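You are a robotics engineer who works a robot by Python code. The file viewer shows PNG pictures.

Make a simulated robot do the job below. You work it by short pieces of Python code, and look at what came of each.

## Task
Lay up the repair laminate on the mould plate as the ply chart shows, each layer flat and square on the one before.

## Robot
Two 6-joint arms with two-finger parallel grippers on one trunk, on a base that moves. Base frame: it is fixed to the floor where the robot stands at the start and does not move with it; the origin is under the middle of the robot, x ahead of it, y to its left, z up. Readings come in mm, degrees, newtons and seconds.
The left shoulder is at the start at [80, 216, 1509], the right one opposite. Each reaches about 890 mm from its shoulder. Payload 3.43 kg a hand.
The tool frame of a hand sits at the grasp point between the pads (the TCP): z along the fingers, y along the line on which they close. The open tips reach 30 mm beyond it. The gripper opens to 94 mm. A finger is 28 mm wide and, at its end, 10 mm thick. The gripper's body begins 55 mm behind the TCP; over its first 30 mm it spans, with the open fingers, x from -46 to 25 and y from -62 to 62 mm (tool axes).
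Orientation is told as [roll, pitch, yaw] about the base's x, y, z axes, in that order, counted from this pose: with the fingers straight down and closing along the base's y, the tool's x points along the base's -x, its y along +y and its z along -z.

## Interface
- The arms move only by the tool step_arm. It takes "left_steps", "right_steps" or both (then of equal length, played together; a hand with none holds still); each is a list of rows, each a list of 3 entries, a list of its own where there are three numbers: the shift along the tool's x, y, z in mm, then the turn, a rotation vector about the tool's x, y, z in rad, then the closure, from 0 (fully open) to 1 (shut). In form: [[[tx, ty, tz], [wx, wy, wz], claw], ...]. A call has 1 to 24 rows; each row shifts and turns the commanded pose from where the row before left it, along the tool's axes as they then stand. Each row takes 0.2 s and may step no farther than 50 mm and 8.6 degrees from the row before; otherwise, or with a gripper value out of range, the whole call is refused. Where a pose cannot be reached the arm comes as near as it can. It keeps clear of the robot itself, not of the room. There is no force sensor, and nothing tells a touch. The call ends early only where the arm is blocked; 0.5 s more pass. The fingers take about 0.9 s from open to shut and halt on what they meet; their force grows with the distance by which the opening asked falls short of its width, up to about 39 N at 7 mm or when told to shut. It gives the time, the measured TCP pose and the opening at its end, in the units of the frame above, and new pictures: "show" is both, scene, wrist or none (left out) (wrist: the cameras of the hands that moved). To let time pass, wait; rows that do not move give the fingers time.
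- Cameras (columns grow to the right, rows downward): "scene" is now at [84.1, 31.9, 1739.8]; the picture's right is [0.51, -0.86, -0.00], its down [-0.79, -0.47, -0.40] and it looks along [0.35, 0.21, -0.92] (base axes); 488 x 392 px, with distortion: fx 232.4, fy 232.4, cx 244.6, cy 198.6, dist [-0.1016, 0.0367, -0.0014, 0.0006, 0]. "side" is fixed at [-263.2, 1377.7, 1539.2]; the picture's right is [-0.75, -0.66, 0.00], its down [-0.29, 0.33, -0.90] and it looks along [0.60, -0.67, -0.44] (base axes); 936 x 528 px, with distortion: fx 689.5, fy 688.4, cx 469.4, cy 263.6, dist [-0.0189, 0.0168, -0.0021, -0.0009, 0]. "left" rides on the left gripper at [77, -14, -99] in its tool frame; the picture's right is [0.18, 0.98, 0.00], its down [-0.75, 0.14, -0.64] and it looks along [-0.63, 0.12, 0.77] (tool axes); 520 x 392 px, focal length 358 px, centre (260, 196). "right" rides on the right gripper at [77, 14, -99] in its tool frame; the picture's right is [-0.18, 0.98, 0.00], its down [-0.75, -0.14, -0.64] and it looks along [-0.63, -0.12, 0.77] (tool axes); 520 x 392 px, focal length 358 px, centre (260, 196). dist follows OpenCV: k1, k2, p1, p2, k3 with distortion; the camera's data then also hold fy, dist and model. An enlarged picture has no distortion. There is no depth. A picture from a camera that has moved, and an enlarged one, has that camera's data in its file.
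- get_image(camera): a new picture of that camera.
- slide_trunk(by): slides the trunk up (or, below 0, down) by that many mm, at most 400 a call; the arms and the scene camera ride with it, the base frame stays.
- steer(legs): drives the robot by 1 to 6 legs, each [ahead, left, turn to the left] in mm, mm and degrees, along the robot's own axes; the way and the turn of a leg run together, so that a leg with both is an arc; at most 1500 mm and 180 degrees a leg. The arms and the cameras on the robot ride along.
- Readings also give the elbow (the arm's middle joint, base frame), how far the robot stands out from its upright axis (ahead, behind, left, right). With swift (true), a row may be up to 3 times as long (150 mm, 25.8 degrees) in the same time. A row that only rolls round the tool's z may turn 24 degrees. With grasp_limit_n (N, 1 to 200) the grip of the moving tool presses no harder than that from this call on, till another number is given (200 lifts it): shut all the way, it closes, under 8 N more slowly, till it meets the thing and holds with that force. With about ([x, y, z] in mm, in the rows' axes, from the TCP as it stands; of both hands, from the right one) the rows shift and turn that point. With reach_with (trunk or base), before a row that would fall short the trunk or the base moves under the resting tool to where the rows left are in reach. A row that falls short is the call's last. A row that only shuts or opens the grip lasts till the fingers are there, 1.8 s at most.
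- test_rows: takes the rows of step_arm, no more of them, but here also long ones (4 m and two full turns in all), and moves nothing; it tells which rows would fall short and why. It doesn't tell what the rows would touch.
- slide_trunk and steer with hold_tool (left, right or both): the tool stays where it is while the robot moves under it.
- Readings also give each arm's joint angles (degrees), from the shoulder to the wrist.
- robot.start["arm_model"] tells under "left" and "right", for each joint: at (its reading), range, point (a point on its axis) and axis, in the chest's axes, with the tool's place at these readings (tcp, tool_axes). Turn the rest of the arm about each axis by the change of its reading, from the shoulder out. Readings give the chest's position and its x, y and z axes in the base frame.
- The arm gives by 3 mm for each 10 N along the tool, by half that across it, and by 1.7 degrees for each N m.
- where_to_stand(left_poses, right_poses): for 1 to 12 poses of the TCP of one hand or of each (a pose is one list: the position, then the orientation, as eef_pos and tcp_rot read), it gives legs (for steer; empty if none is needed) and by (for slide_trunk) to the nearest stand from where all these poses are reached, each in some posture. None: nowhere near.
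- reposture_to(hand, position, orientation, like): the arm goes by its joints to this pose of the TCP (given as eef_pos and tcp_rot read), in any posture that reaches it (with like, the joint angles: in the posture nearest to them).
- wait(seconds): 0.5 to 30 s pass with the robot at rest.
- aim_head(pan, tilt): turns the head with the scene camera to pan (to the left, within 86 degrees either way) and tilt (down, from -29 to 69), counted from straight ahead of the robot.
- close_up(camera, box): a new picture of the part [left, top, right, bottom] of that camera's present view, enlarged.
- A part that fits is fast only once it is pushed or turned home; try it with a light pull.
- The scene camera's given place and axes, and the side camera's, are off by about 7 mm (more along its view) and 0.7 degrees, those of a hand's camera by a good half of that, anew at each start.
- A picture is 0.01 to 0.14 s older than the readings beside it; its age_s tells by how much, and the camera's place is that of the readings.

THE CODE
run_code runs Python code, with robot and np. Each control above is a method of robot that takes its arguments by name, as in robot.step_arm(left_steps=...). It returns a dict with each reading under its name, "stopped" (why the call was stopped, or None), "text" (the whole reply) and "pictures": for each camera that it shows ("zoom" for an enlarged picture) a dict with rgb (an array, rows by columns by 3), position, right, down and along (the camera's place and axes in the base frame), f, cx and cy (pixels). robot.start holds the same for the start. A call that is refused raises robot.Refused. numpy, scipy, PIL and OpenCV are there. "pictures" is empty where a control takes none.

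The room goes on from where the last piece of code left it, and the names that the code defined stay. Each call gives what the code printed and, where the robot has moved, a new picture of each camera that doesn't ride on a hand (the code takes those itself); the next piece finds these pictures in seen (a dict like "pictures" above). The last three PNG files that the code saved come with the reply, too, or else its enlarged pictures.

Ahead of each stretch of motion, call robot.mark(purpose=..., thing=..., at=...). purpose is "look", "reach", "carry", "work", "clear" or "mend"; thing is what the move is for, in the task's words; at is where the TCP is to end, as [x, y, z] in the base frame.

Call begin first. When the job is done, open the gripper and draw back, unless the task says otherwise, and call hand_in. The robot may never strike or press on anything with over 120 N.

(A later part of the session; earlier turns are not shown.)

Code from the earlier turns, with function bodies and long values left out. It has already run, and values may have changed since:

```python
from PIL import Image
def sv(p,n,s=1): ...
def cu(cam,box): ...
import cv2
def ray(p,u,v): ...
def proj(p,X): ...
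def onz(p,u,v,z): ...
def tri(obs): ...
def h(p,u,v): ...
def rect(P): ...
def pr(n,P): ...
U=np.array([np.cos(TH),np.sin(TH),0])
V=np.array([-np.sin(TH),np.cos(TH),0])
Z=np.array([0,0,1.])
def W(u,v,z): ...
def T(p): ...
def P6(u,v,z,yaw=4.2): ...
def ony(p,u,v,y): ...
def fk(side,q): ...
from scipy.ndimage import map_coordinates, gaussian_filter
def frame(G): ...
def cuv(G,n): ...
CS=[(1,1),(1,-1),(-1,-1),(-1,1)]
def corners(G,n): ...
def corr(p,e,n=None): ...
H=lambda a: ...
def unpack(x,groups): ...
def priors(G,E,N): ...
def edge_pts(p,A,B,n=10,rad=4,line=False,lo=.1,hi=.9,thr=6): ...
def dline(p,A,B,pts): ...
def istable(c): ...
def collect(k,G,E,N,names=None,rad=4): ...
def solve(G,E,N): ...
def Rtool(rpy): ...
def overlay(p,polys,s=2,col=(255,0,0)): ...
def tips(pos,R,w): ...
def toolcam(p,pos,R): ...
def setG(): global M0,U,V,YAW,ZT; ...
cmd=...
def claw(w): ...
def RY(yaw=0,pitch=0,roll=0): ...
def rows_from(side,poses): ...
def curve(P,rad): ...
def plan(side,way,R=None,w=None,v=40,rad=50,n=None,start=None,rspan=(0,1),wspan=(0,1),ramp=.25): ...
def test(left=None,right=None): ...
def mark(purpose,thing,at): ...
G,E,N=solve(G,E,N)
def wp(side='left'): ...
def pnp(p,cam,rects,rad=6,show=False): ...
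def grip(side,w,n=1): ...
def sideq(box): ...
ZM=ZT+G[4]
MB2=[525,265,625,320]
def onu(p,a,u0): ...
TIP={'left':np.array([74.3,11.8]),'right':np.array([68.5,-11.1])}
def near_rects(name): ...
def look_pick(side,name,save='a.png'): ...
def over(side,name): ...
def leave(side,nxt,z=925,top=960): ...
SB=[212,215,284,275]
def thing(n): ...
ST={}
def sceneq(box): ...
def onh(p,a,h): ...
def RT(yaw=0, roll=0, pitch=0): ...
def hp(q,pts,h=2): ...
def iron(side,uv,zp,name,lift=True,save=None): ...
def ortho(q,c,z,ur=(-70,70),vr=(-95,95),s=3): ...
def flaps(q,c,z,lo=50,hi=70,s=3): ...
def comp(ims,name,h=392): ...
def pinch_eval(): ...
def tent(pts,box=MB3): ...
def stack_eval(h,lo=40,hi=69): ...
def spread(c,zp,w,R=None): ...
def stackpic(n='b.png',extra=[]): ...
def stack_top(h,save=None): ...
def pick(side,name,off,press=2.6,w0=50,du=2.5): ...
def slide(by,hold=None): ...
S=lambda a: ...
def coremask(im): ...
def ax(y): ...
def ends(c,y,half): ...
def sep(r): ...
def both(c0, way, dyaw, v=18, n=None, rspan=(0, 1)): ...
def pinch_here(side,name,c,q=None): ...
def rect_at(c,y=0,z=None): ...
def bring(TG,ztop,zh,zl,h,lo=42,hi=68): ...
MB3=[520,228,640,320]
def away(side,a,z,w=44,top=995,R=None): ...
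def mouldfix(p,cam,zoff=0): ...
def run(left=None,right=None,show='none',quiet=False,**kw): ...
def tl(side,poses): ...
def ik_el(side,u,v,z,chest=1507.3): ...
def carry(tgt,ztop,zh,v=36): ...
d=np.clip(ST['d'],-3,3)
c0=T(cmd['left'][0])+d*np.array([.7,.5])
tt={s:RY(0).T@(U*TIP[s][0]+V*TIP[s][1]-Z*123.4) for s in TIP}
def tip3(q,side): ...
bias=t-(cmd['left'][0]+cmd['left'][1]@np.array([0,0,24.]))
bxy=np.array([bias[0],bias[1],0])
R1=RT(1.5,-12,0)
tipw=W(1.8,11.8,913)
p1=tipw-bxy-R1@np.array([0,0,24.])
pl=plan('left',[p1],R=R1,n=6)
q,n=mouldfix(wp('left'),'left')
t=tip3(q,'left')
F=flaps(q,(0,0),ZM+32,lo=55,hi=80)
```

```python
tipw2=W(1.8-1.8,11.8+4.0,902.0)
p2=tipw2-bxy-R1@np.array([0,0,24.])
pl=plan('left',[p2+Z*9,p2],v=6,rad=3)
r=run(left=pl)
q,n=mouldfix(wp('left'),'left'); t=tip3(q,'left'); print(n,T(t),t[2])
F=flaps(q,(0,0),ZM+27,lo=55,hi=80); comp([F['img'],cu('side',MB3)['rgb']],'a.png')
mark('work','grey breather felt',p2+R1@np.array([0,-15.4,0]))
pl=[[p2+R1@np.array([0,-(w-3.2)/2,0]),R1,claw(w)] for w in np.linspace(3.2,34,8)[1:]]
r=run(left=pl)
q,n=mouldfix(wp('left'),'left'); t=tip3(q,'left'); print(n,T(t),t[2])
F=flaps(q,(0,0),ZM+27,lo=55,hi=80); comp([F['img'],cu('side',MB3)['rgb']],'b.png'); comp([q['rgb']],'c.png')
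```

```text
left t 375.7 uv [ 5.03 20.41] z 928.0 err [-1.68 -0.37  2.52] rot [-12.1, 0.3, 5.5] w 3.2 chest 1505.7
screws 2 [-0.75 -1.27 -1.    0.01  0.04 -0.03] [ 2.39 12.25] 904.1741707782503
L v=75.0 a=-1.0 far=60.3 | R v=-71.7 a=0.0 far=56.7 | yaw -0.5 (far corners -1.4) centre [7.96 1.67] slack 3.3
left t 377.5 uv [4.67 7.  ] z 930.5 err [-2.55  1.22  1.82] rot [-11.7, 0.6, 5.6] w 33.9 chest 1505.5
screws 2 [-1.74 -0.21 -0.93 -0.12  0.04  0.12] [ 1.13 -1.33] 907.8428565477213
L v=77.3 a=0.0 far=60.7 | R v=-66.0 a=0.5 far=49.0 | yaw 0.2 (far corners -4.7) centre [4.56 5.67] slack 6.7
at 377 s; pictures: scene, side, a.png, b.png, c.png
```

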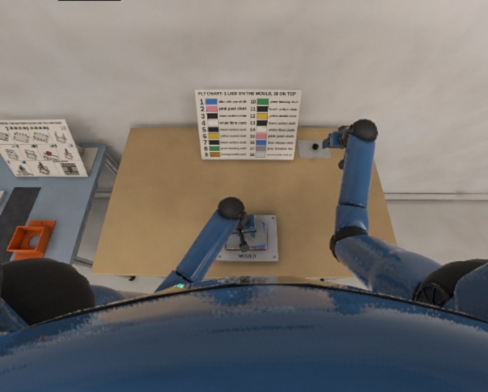

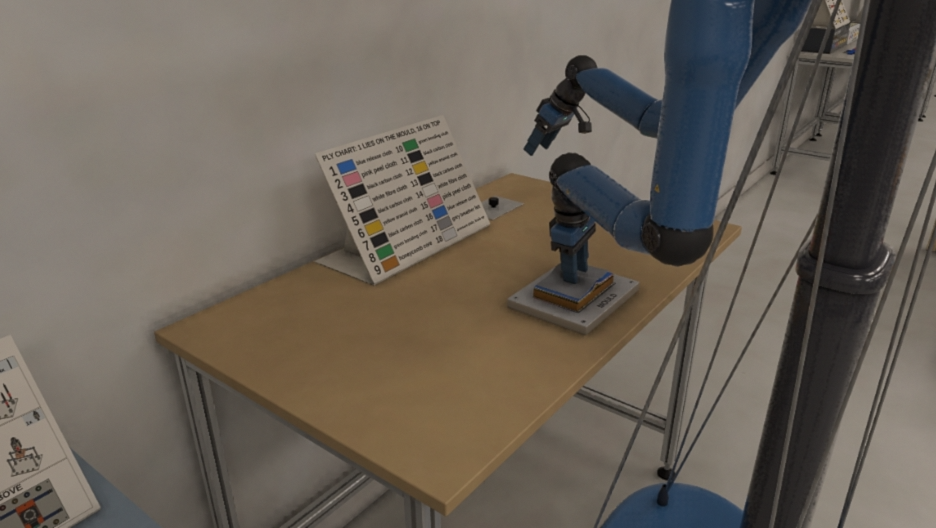

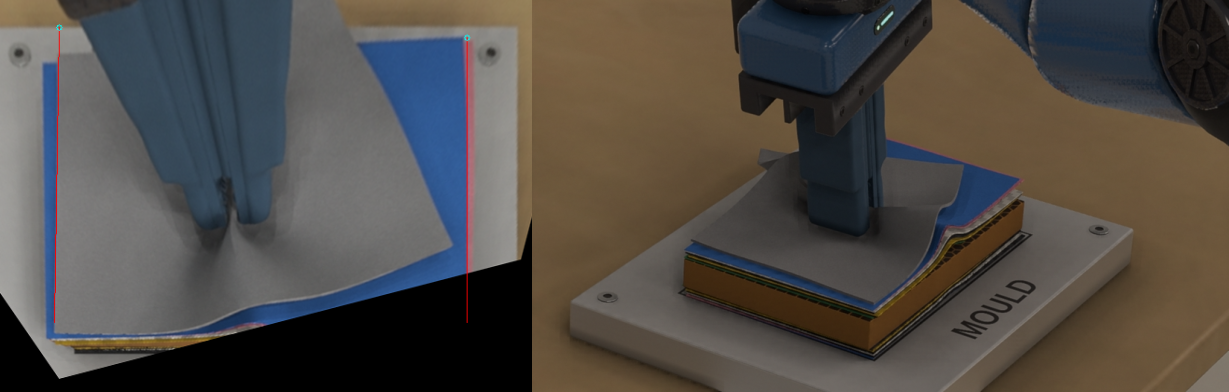

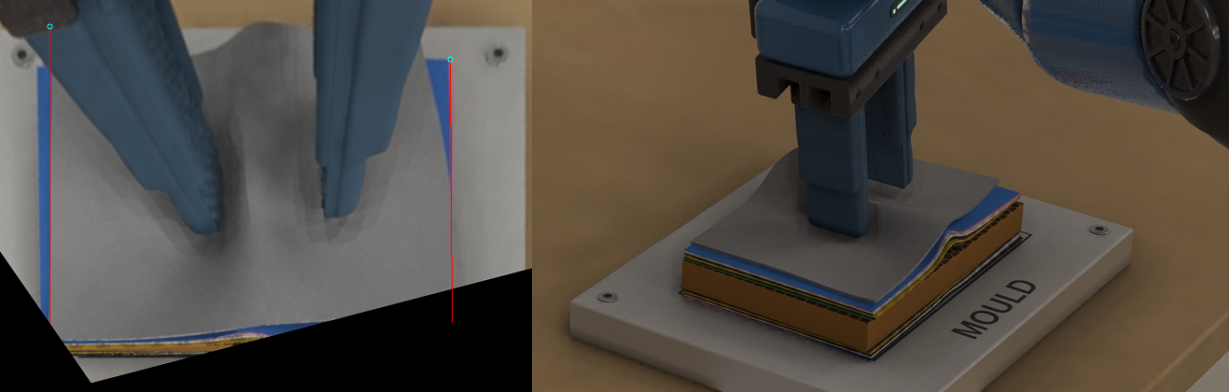

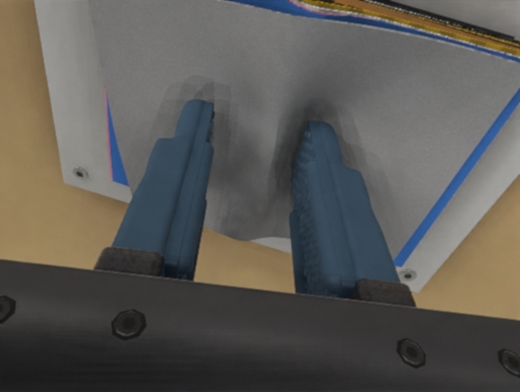

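```python
p,Rc,_=cmd['left']; PC=p+Rc@np.array([0,34/2+6,24.])
def pose_pin(roll,w,PC=PC,yaw=1.5):
    R=RT(yaw,roll,0); return [PC-R@np.array([0,w/2+6,24.]),R,claw(w)]
pl=[pose_pin(a,34) for a in (-10,-7,-4,-1.5)]+[pose_pin(-1.3,w,PC-V*d) for w,d in ((37.2,.4),(40.4,.8),(43.6,1.2))]
mark('work','grey breather felt',pl[-1][0])
r=run(left=pl)
q,n=mouldfix(wp('left'),'left'); t=tip3(q,'left'); print(n,T(t),t[2])
F=flaps(q,(0,0),ZM+27,lo=55,hi=82); comp([F['img'],cu('side',MB3)['rgb']],'b.png'); comp([q['rgb']],'c.png')
```

```text
left t 379.2 uv [ 6.28 -4.14] z 928.6 err [-1.05  1.12  3.56] rot [-0.9, -0.1, 5.7] w 43.7 chest 1505.7
screws 1 [-1.23  0.2  -0.3   0.01  0.02 -0.  ] [ 1.79 -6.97] 902.4081432378363
L v=81.7 a=3.5 far=44.3 | R v=-72.7 a=7.0 far=35.7 | yaw 5.2 (far corners -3.2) centre [-11.89   4.5 ] slack -4.3
at 379 s; pictures: scene, side, b.png, c.png
```

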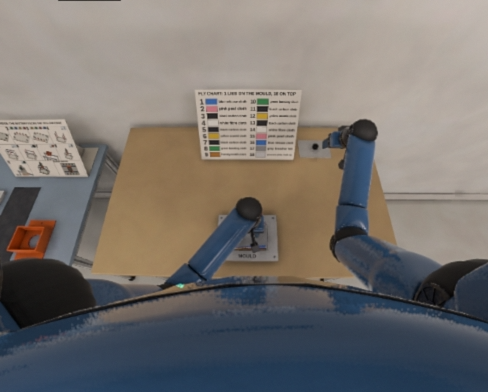

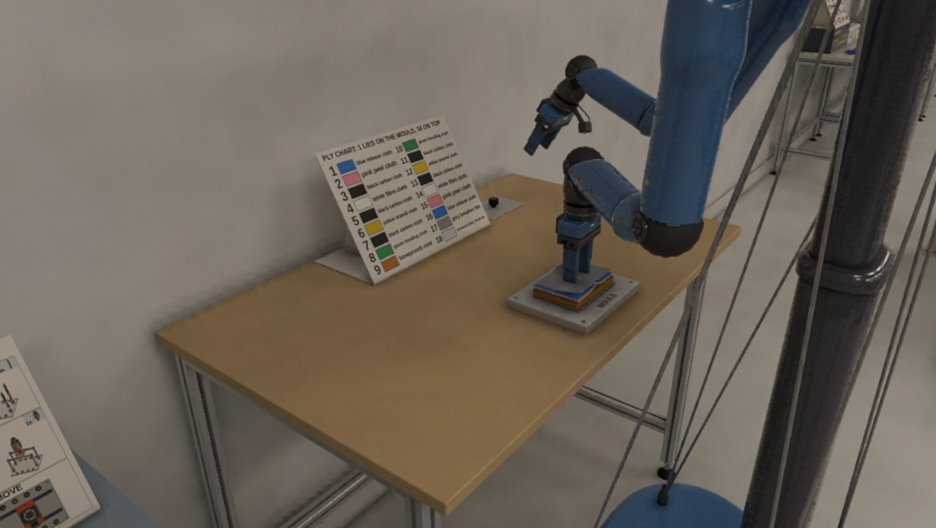

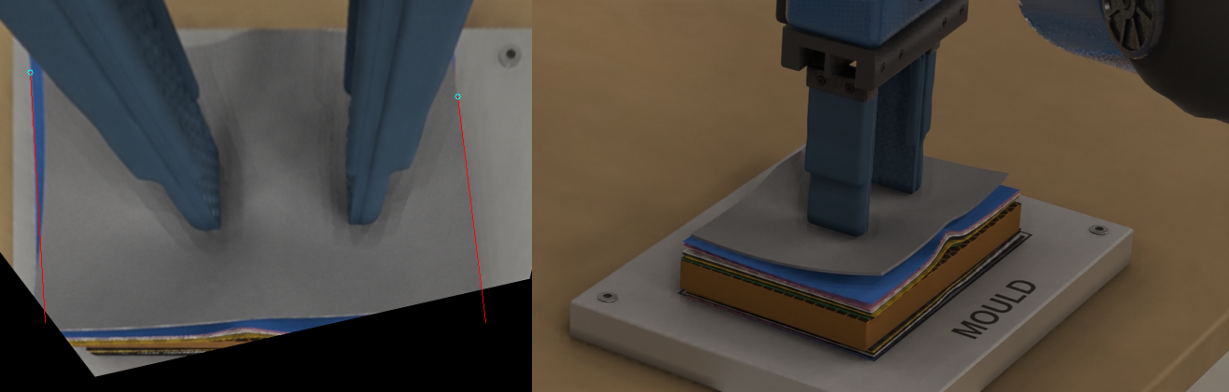

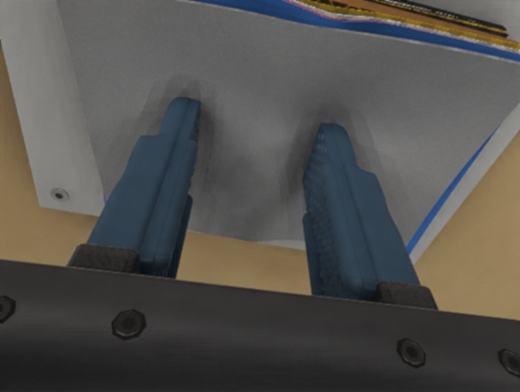

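```python
print(MB2,MB3,SB)
def wire(q,rects,sc=2):
    im=cv2.resize(q['rgb'],None,fx=sc,fy=sc,interpolation=cv2.INTER_CUBIC)
    for (hu,hv,h,col) in rects:
        P=proj(q,np.array([W(a*hu,b*hv,ZM+h) for a,b in CS]))
        cv2.polylines(im,[np.round(((P+.5)*sc-.5)*16).astype(np.int32)],True,col,1,cv2.LINE_AA,4)
    return im
q=sideq(MB2); print(q['rgb'].shape)
Image.fromarray(wire(q,[(52.5,77.5,0,(255,0,0)),(50,75,20.5,(0,255,255))],1.5)).save('a.png')
Image.fromarray(cv2.resize(q['rgb'],None,fx=1.5,fy=1.5,interpolation=cv2.INTER_CUBIC)).save('b.png')
```

```text
[525, 265, 625, 320] [520, 228, 640, 320] [212, 215, 284, 275]
(526, 936, 3)
at 379 s; pictures: a.png, b.png
```

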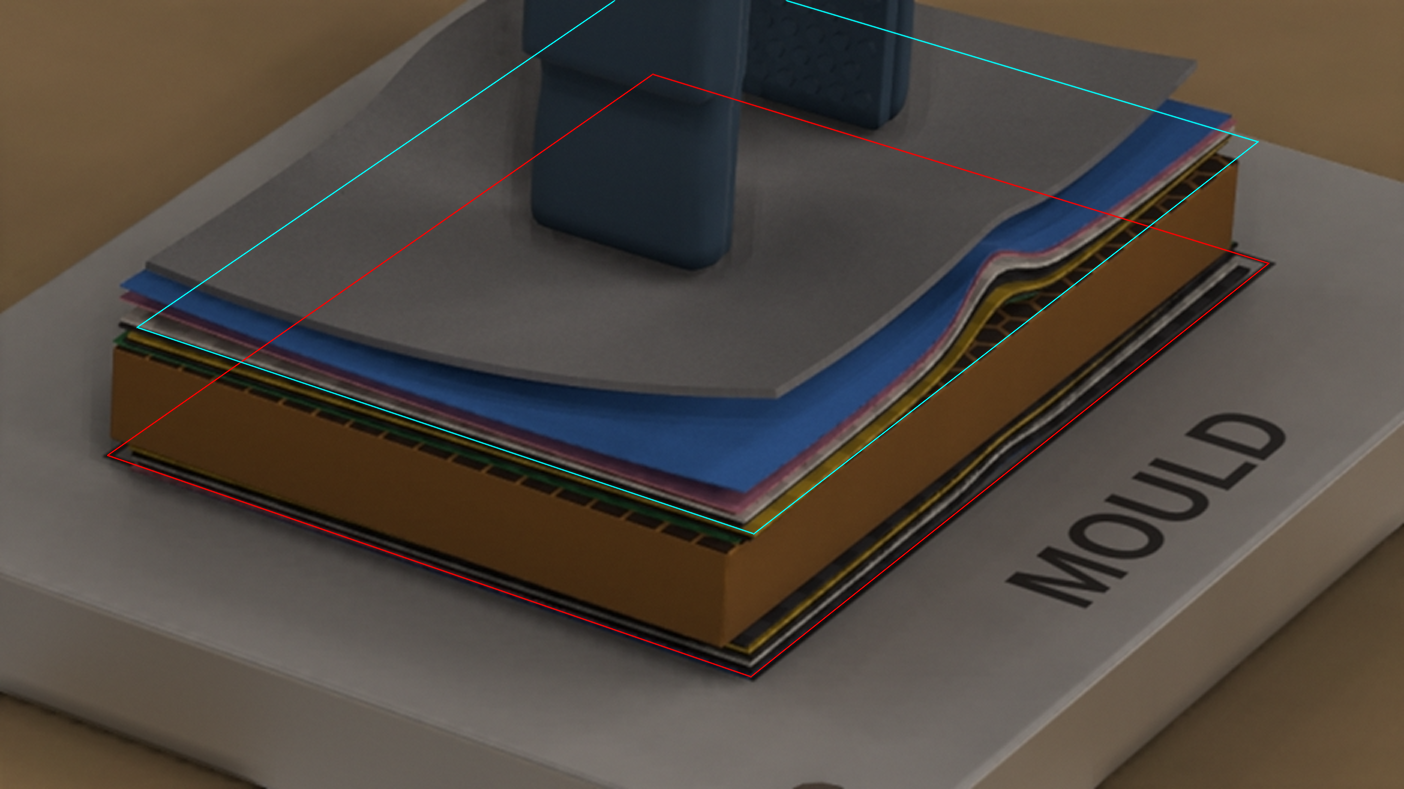

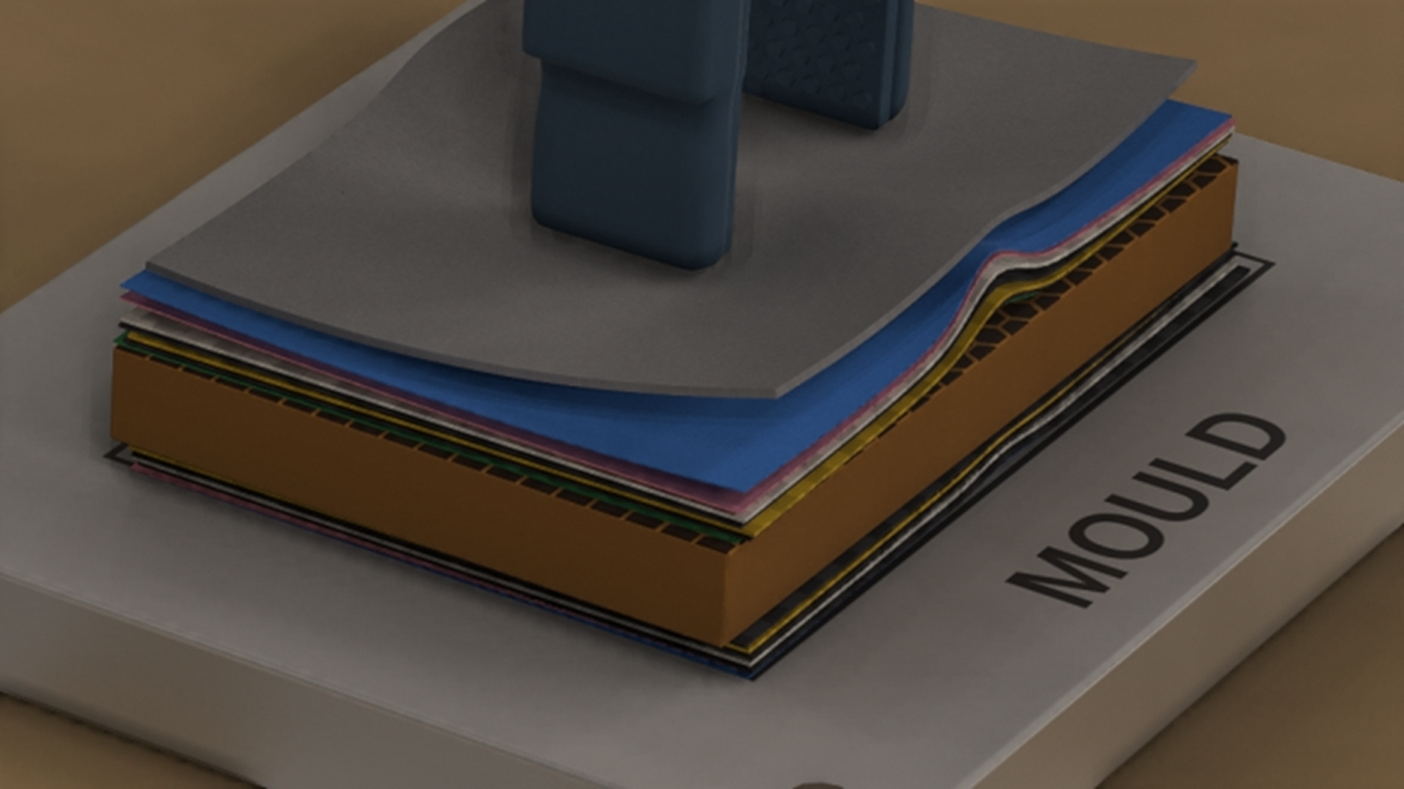

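```python
def sp(x,y,h,sc=1.5): return T(onz(q,(x+.5)/sc-.5,(y+.5)/sc-.5,ZM+h)).round(1)
print('bottom blue NL',sp(752,680,.3),'pink FL',sp(130,468,1),'black NR',sp(1249,268,2))
for h in(4.5,5.5,6.5):
    print(h,'core bot NL',sp(724,645,h),'FL',sp(111,437,h),'NR',sp(1231,250,h),' top',sp(726,556,h+15),sp(114,347,h+15),sp(1239,161,h+15))
for h in (26,28): print(h,'blue NL',sp(741,491,h),'FL',sp(121,286,h),'NR',sp(1233,117,h),'felt FL',sp(147,263,h+2))
```

```text
bottom blue NL [-53.4  78.7] pink FL [46.8 80.4] black NR [-52.6 -70.7]
4.5 core bot NL [-49.   79.2] FL [50.6 79.7] NR [-49.9 -69.8]  top [-49.4  81.2] [50.2 80.5] [-50.  -69.3]
5.5 core bot NL [-49.8  80.8] FL [49.6 81.3] NR [-50.7 -68. ]  top [-50.2  82.8] [49.2 82.1] [-50.8 -67.5]
6.5 core bot NL [-50.6  82.4] FL [48.6 82.9] NR [-51.5 -66.2]  top [-51.   84.5] [48.2 83.7] [-51.6 -65.7]
26 blue NL [-47.4  74.5] FL [53.1 74.7] NR [-48.1 -69.8] felt FL [51.9 69.8]
28 blue NL [-49.1  77.8] FL [51. 78.] NR [-49.8 -66.1] felt FL [49.9 73.1]
at 379 s; pictures: none, as the robot has not moved
```

```python
p=cmd['left'][0]; pt=p+U*.8-V*5.2
mark('mend','laminate stack',pt)
r=run(left=plan('left',[pt],n=5))
q=sideq(MB2)
Image.fromarray(wire(q,[(52.5,77.5,0,(255,0,0)),(50,75,20.5,(0,255,255))],1.5)).save('a.png')
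qq,n=mouldfix(wp('left'),'left'); t=tip3(qq,'left'); print(n,T(t),t[2])
F=flaps(qq,(0,0),ZM+27,lo=55,hi=82); comp([F['img'],qq['rgb']],'b.png')
```

```text
left t 380.2 uv [  7.16 -10.12] z 929.0 err [-0.92  0.35  3.96] rot [-0.9, -0.1, 5.7] w 43.7 chest 1505.8
screws 1 [-0.76  0.58 -0.23  0.01  0.01  0.  ] [  2.66 -12.56] 902.881651628857
L v=77.3 a=1.0 far=44.7 | R v=-78.0 a=6.5 far=49.0 | yaw 3.8 (far corners 1.6) centre [-6.14 -0.33] slack -5.3
at 380 s; pictures: scene, side, a.png, b.png
```

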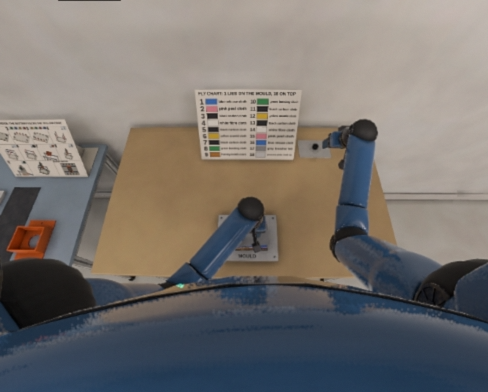

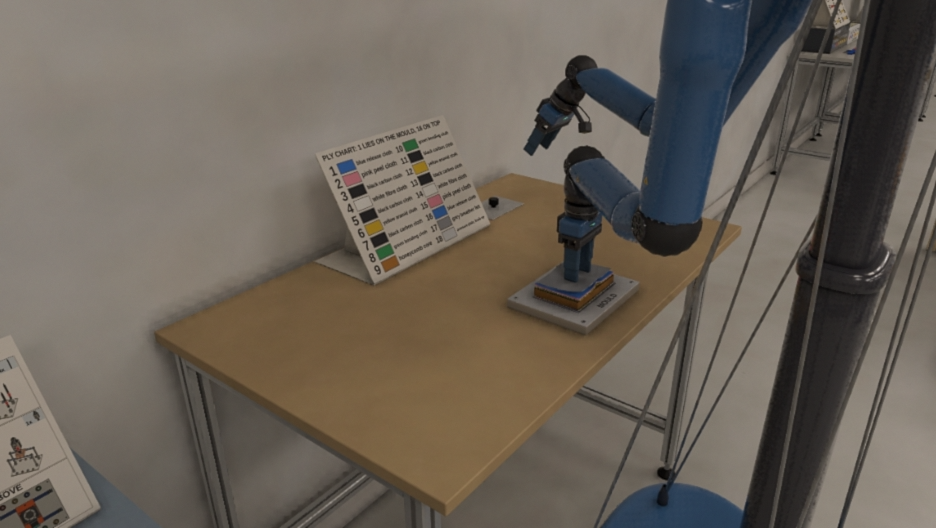

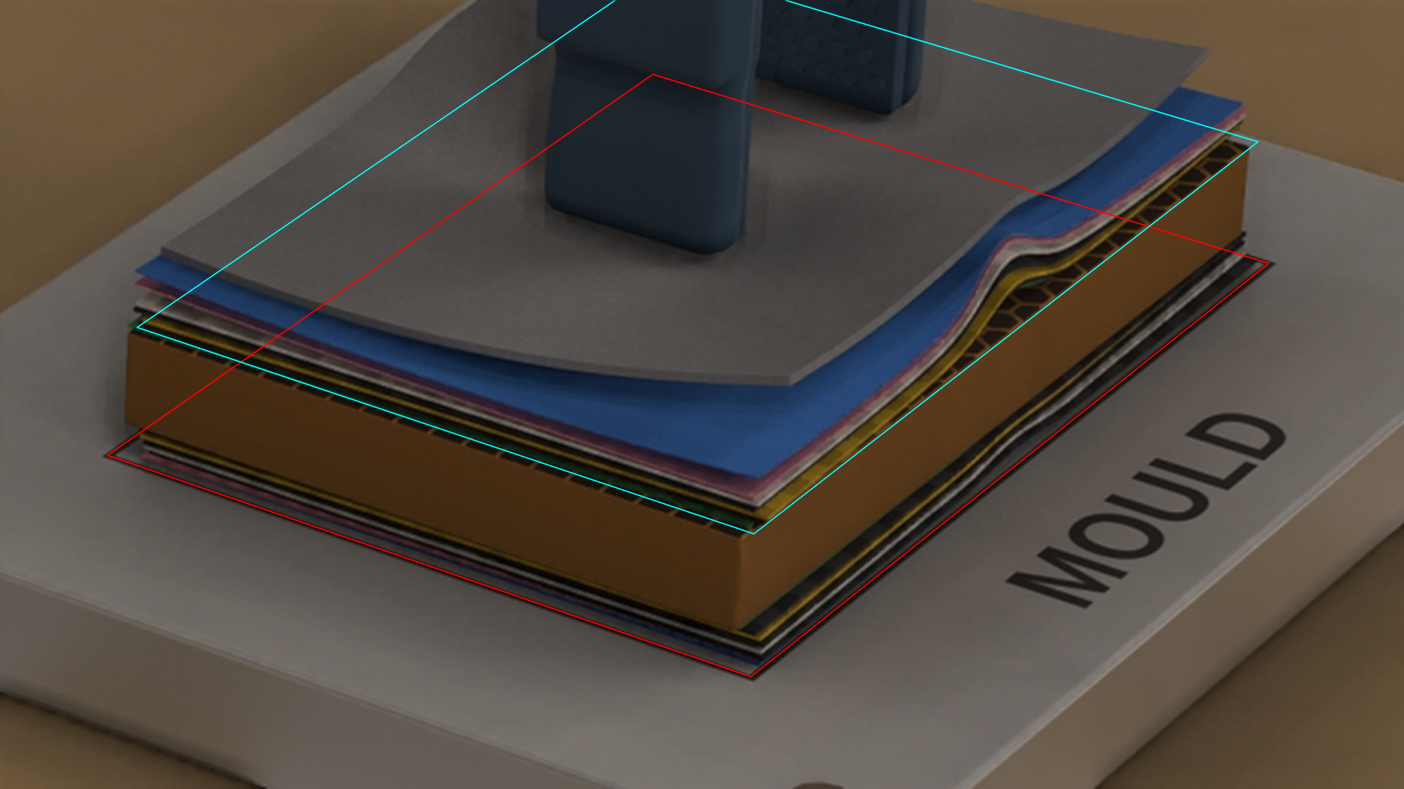

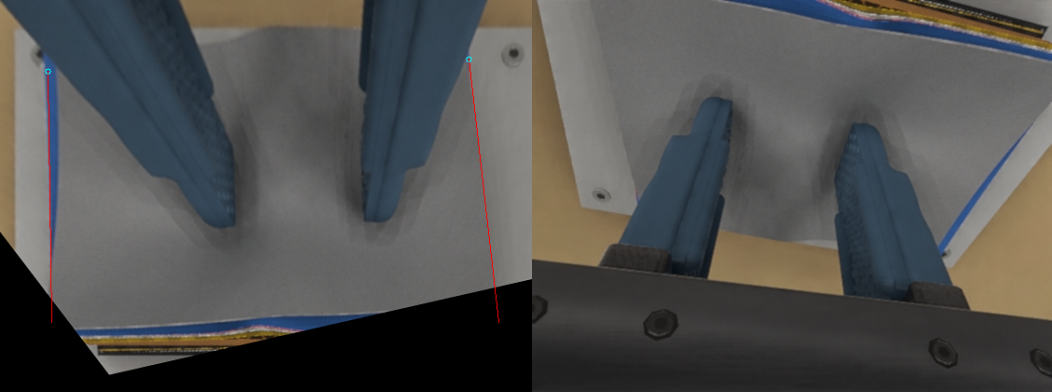

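```python
p=cmd['left'][0]; uv=T(p)
pl=plan('left',[W(*uv,p[2]+18)],n=3,ramp=.01)
pl+=plan('left',[W(*uv,1000),W(40,200,1030),W(70,320,1070)],R=RY(0),w=60,start=pl[-1],rad=45,ramp=.15,wspan=(.15,.7),rspan=(.1,1))
print(tl('left',pl))
mark('clear','grey breather felt',W(70,320,1070))
r=run(left=pl)
q=sideq(MB2)
Image.fromarray(wire(q,[(52.5,77.5,0,(255,0,0))],1.3)).save('a.png')
Image.fromarray(stack_top(36)).save('b.png')
Image.fromarray(cv2.resize(wp('right')['rgb'],None,fx=2,fy=2,interpolation=cv2.INTER_CUBIC)).save('c.png')
```

```text
rt: row 12, 13, 14 (row 12: joint 5 at its end (1 is at the shoulder); short by 18.0 mm and 0.0 degrees; n
Traceback (most recent call last):
  File "code123", line 7, in <module>
    r=run(left=pl)
  File "code93", line 11, in run
    if 'every row' not in t: raise RuntimeError('not moved: '+t)
                             ^^^^^^^^^^^^^^^^^^^^^^^^^^^^^^^^^^^
RuntimeError: not moved: left hand would fall short: row 12, 13, 14 (row 12: joint 5 at its end (1 is at the shoulder); short by 18.0 mm and 0.0 degrees; no clear posture reaches the last pose from here; it does with the base -100.0 mm ahead and 0.0 to the left; it does with the tool turned by [11.0, -10.0, 0.0] degrees about the base axes; with reach_with the robot looks for a place from which the rows are in reach)
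at 380 s; pictures: scene, side
```

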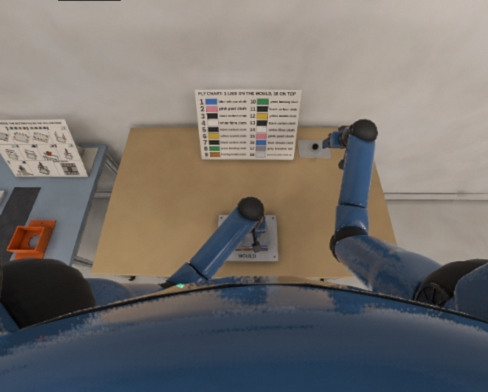

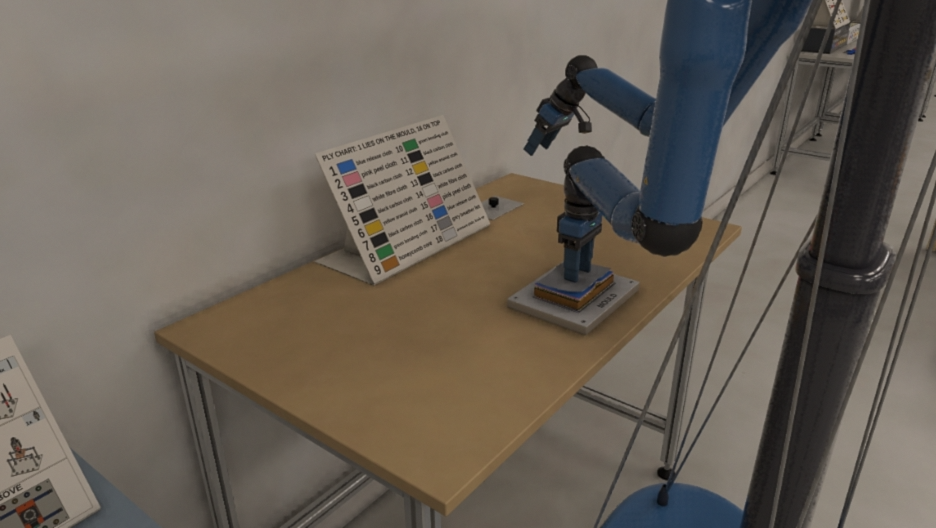

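```python
p=cmd['left'][0]; uv=T(p)
pl=plan('left',[W(*uv,p[2]+18)],n=3,ramp=.01)
pl+=plan('left',[W(*uv,1000),W(50,200,1025),W(80,300,1055)],R=RT(0,0,-18),w=60,start=pl[-1],rad=45,ramp=.15,wspan=(.15,.7),rspan=(.1,1))
print(tl('left',pl))
mark('clear','grey breather felt',W(80,300,1055))
r=run(left=pl)
q=sideq(MB2)
Image.fromarray(wire(q,[(52.5,77.5,0,(255,0,0))],1.3)).save('a.png')
Image.fromarray(stack_top(36)).save('b.png')
Image.fromarray(cv2.resize(wp('right')['rgb'],None,fx=2,fy=2,interpolation=cv2.INTER_CUBIC)).save('c.png')
```

```text
ok
left t 383.8 uv [ 77.19 302.9 ] z 1054.7 err [-3.    2.69 -0.3 ] rot [-0.1, -17.7, 4.3] w 59.6 chest 1506.6
at 384 s; pictures: scene, side, a.png, b.png, c.png
```

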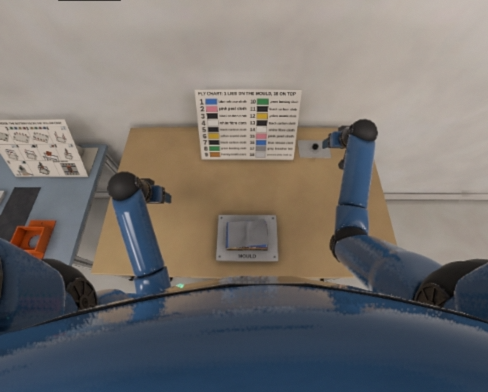

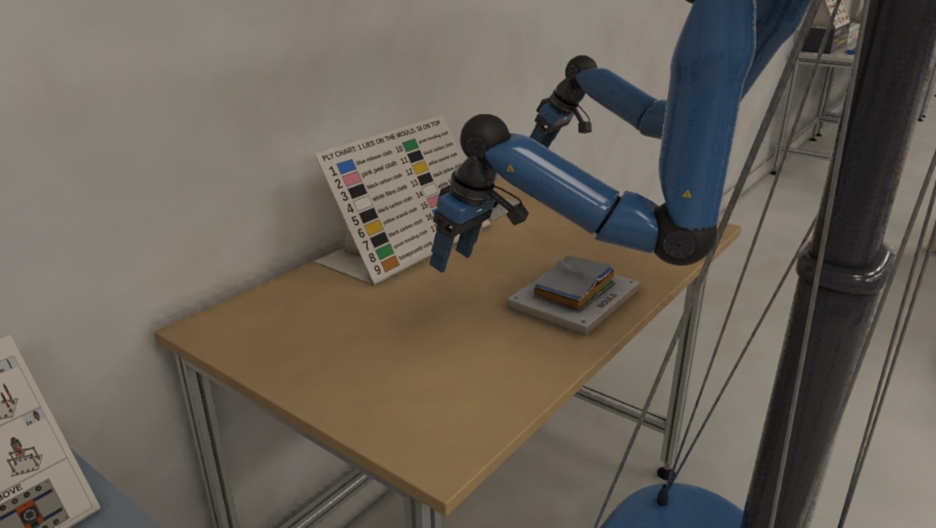

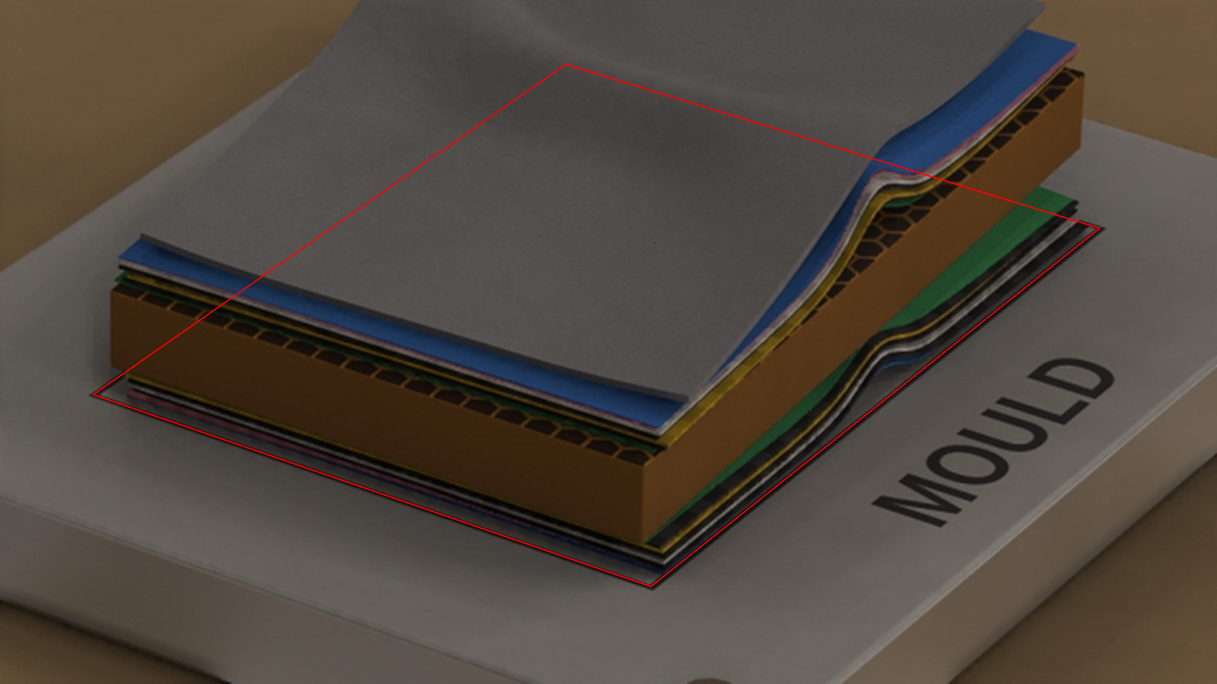

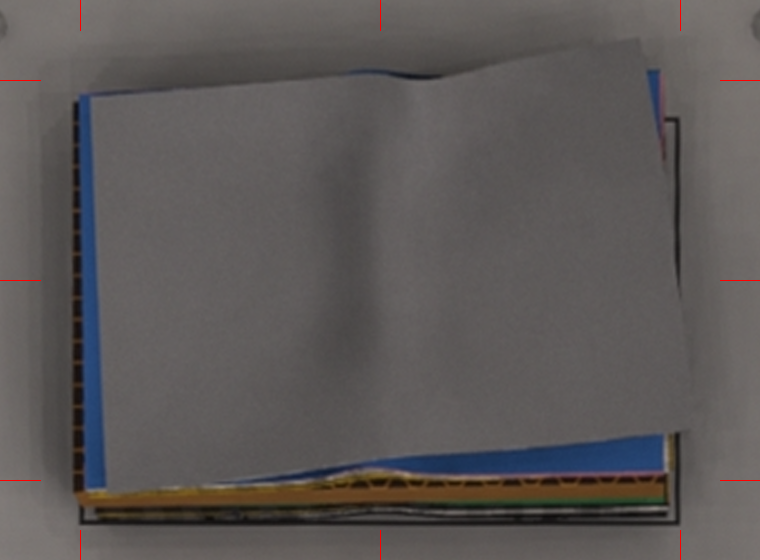

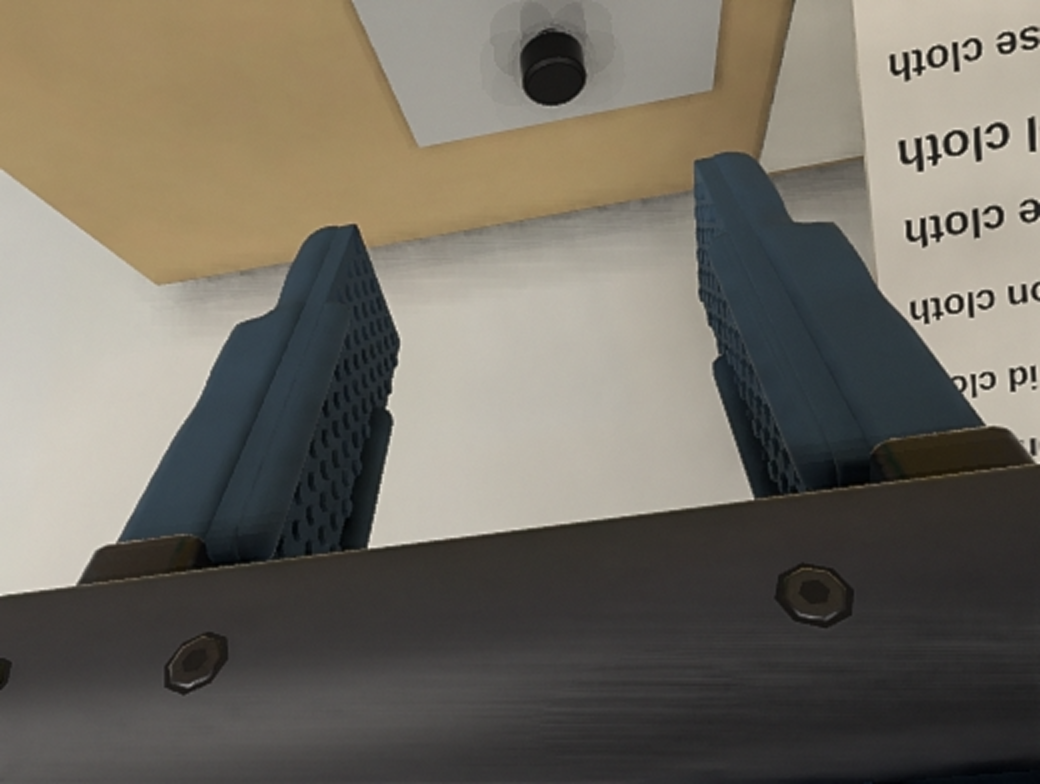

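```python
def scq():
    z=cu('scene',SB); q=corr(z,E['scene'],N['sc1'])
    SC=np.array([W(a*77.3,b*102.4,ZM+.5) for a,b in CS]); uv=proj(q,SC); g=gaussian_filter(z['rgb'].astype(float).sum(2),1.5); d=[]
    for x,y in uv:
        x0,y0=int(round(x)),int(round(y)); w=g[y0-6:y0+7,x0-6:x0+7]; wt=np.clip(w.min()+.4*np.ptp(w)-w,0,None); yy,xx=np.mgrid[-6:7,-6:7]
        d.append([x0+(wt*xx).sum()/wt.sum()-x,y0+(wt*yy).sum()/wt.sum()-y])
    print(np.round(d,1)); d=np.median(d,0); q['cx']+=d[0]; q['cy']+=d[1]; return q
qs=scq(); MB4=[526,250,626,316]; qd=sideq(MB4)
def enh(im,sc): 
    im=cv2.resize(im,None,fx=sc,fy=sc,interpolation=cv2.INTER_CUBIC).astype(float); return np.clip(im*1.7,0,255).astype(np.uint8)
Image.fromarray(enh(qs['rgb'],2)).save('a.png'); Image.fromarray(enh(qd['rgb'],1.5)).save('b.png'); print(qs['rgb'].shape,qd['rgb'].shape)
```

```text
[[1.2 0.8]
 [0.3 0.8]
 [0.3 0.6]
 [1.1 0.5]]
(392, 488, 3) (526, 936, 3)
at 384 s; pictures: a.png, b.png
```

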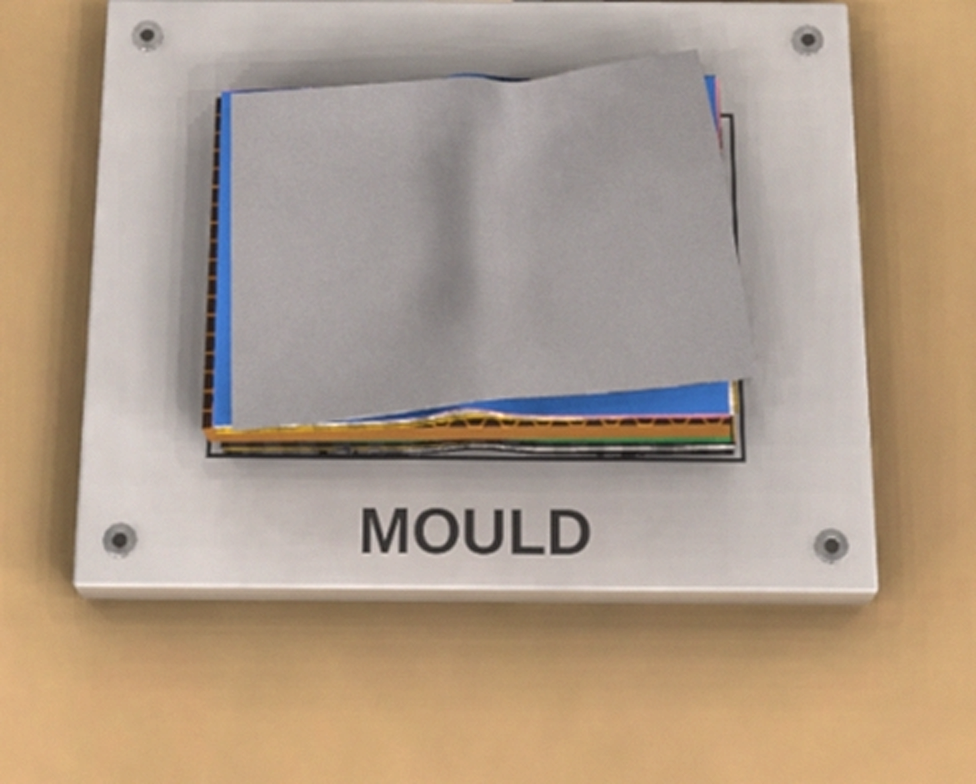

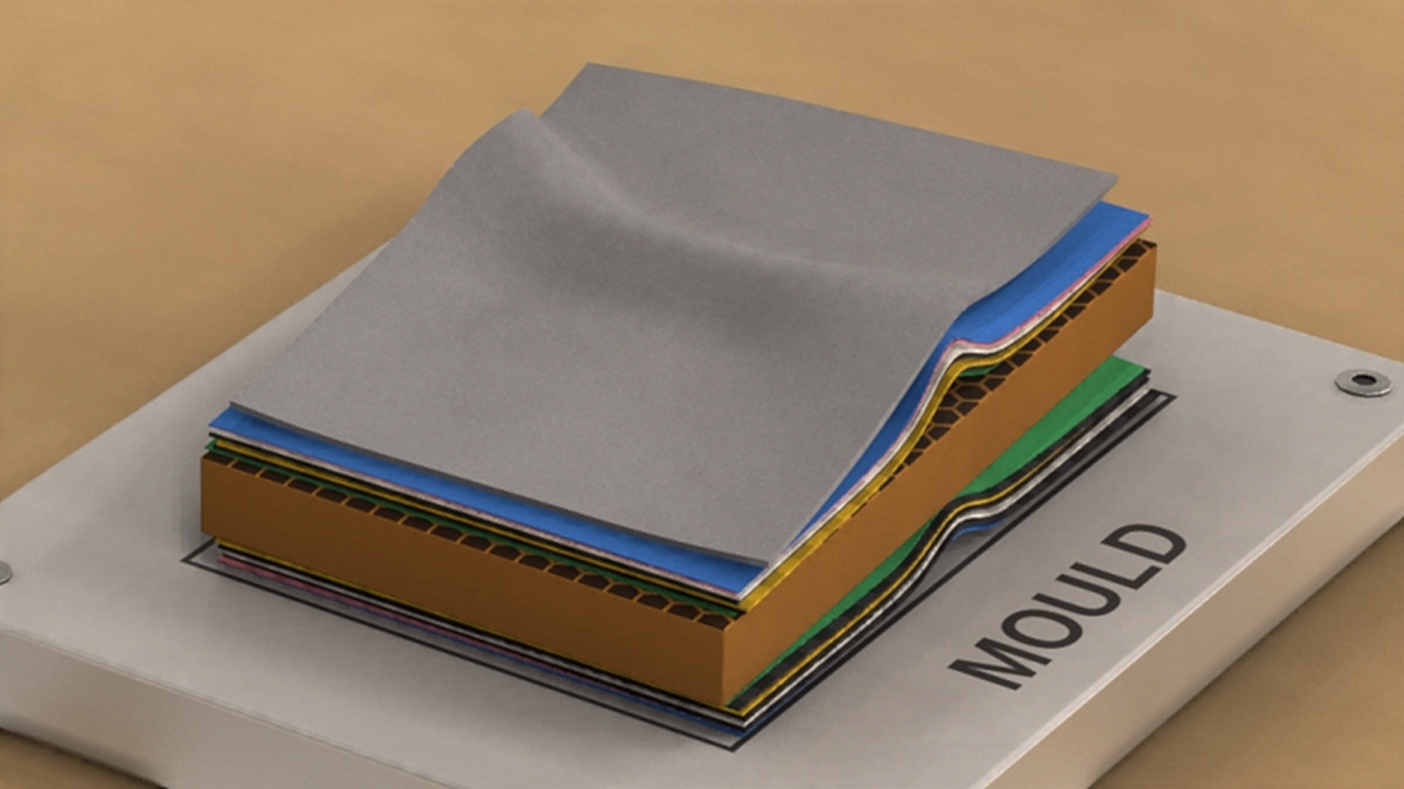

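```python
def t2(a,b,s1=2,s2=1.5):
    X,e=tri([(qs,(a[0]+.5)/s1-.5,(a[1]+.5)/s1-.5),(qd,(b[0]+.5)/s2-.5,(b[1]+.5)/s2-.5)]); return np.r_[T(X),X[2]-ZM,e[0]].round(1)
for nm,a,b in [('felt FL',(231,93),(231,401)),('felt NL',(232,426),(769,562)),('felt NR',(757,376),(1118,175)),('felt FR',(696,49),(588,63)),
               ('blue FL',(221,92),(209,424)),('blue NL',(214,426),(740,592)),('blue NR',(728,414),(1149,215)),
               ('core NL',(203,429),(724,630)),('core FL',(217,98),(202,458)),('outline NL',(208,456),(736,749)),('outline NR',(743,460),(1175,397)),('felt ridge far',(487,78),(525,109))]:
    print(nm,t2(a,b))
```

```text
felt FL [47.8 72.8 29.7  0.4]
felt NL [-51.5  68.5  30.1   0.6]
felt NR [-37.7 -78.9  38.1   0.2]
felt FR [ 60.  -64.5  37.4   0.2]
blue FL [49.6 76.2 26.1  0.2]
blue NL [-50.2  74.1  26.4   0.1]
blue NR [-48.2 -70.5  36.7   0.1]
core NL [-49.8  77.7  20.8   0.1]
core FL [49.7 77.8 20.4  0.2]
outline NL [-53.1  77.6   0.1   0.4]
outline NR [-52.8 -77.8  -0.2   0.3]
felt ridge far [40.6 -3.4 58.   2.7]
at 384 s; pictures: none, as the robot has not moved
```

```python
a=(85.5,-55.5)
pl=plan('left',[W(88,60,1015),W(*a,995),W(*a,927)],R=RY(0),w=0,rad=45,rspan=(0,.6),wspan=(0,.6))
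print(tl('left',pl+[[W(70,-57,927),RY(0),1.]]),len(pl))
mark('mend','grey breather felt',W(71,-57,927))
r=run(left=pl)
q,n=mouldfix(wp('left'),'left'); t=tip3(q,'left'); print(n,T(t),t[2]-ZM)
im,ok,uu,vv=ortho(q,(20,-20),ZM+37,s=4)
comp([q['rgb'],im],'a.png',500); qd=sideq(MB4); Image.fromarray(enh(qd['rgb'],1.2)).save('b.png')
```

```text
ok 14
left t 387.0 uv [ 82.21 -55.67] z 927.0 err [-3.27 -0.4   0.  ] rot [-0.1, 0.1, 4.3] w 0.0 chest 1506.7
screws 1 [-1.49 -1.14 -0.12 -0.01  0.01 -0.01] [ 79.65 -58.6 ] 25.909752396170234
at 387 s; pictures: scene, side, a.png, b.png
```

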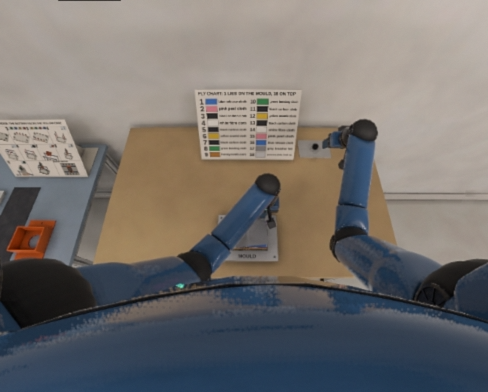

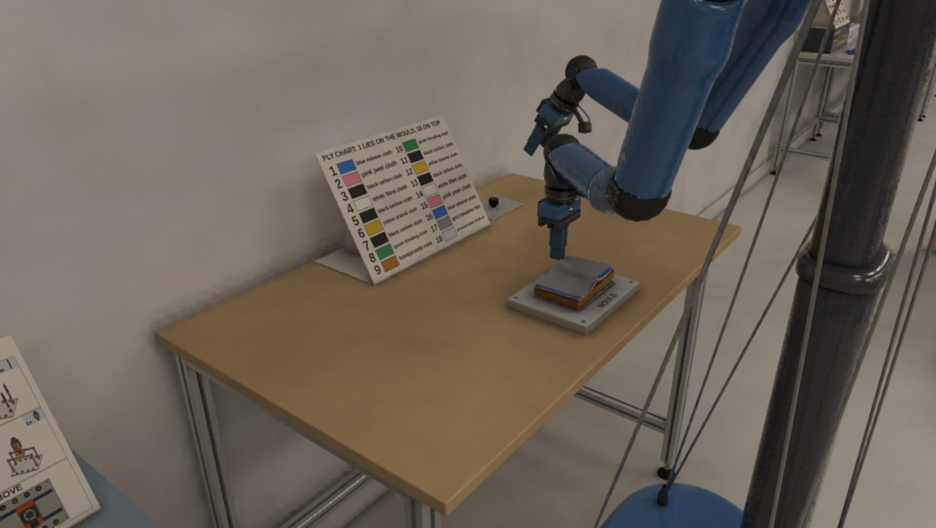

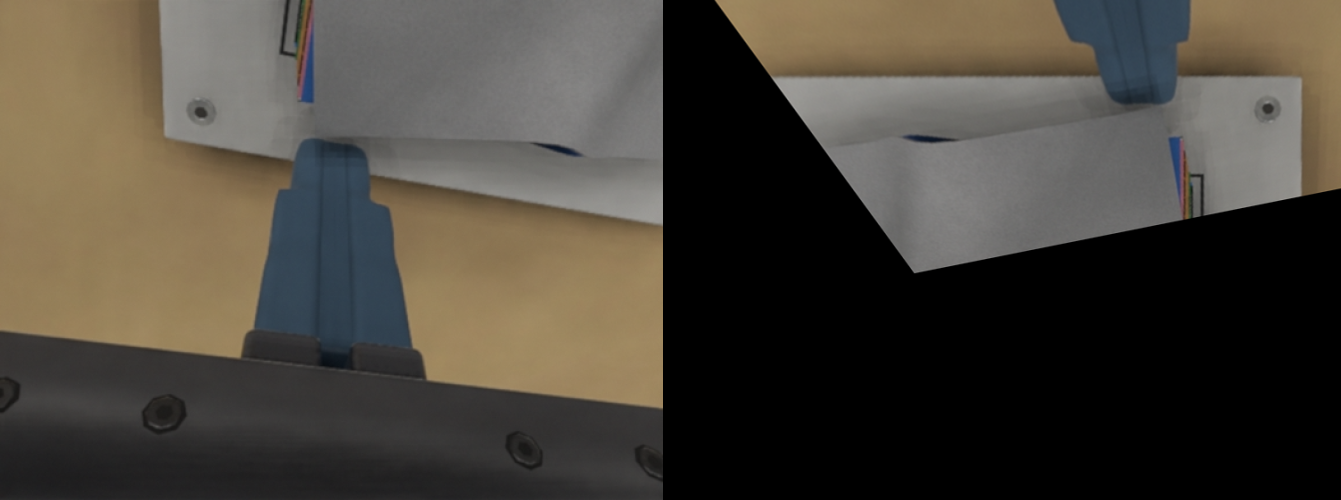

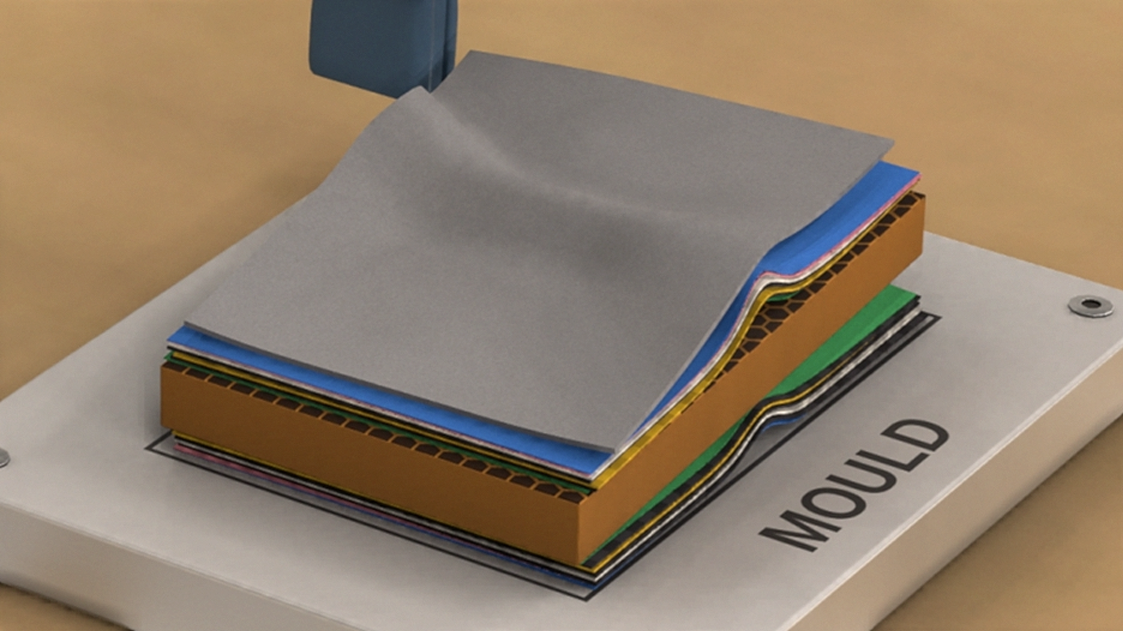

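```python
r=run(left=plan('left',[W(85.5-14,-57,927)],n=6))
q,n=mouldfix(wp('left'),'left'); t=tip3(q,'left'); print(n,T(t),t[2]-ZM)
im,ok,uu,vv=ortho(q,(20,-20),ZM+37,s=4)
comp([q['rgb'],im],'a.png',500); qd=sideq(MB4); Image.fromarray(enh(qd['rgb'],1.5)).save('b.png')
```

```text
left t 388.5 uv [ 69.51 -56.67] z 927.0 err [-2.01  0.19  0.  ] rot [-0.1, 0.0, 4.3] w 0.0 chest 1506.6
screws 1 [-0.52 -0.81 -0.04 -0.01  0.   -0.  ] [ 66.24 -59.22] 26.0892071684882
at 389 s; pictures: scene, side, a.png, b.png
```

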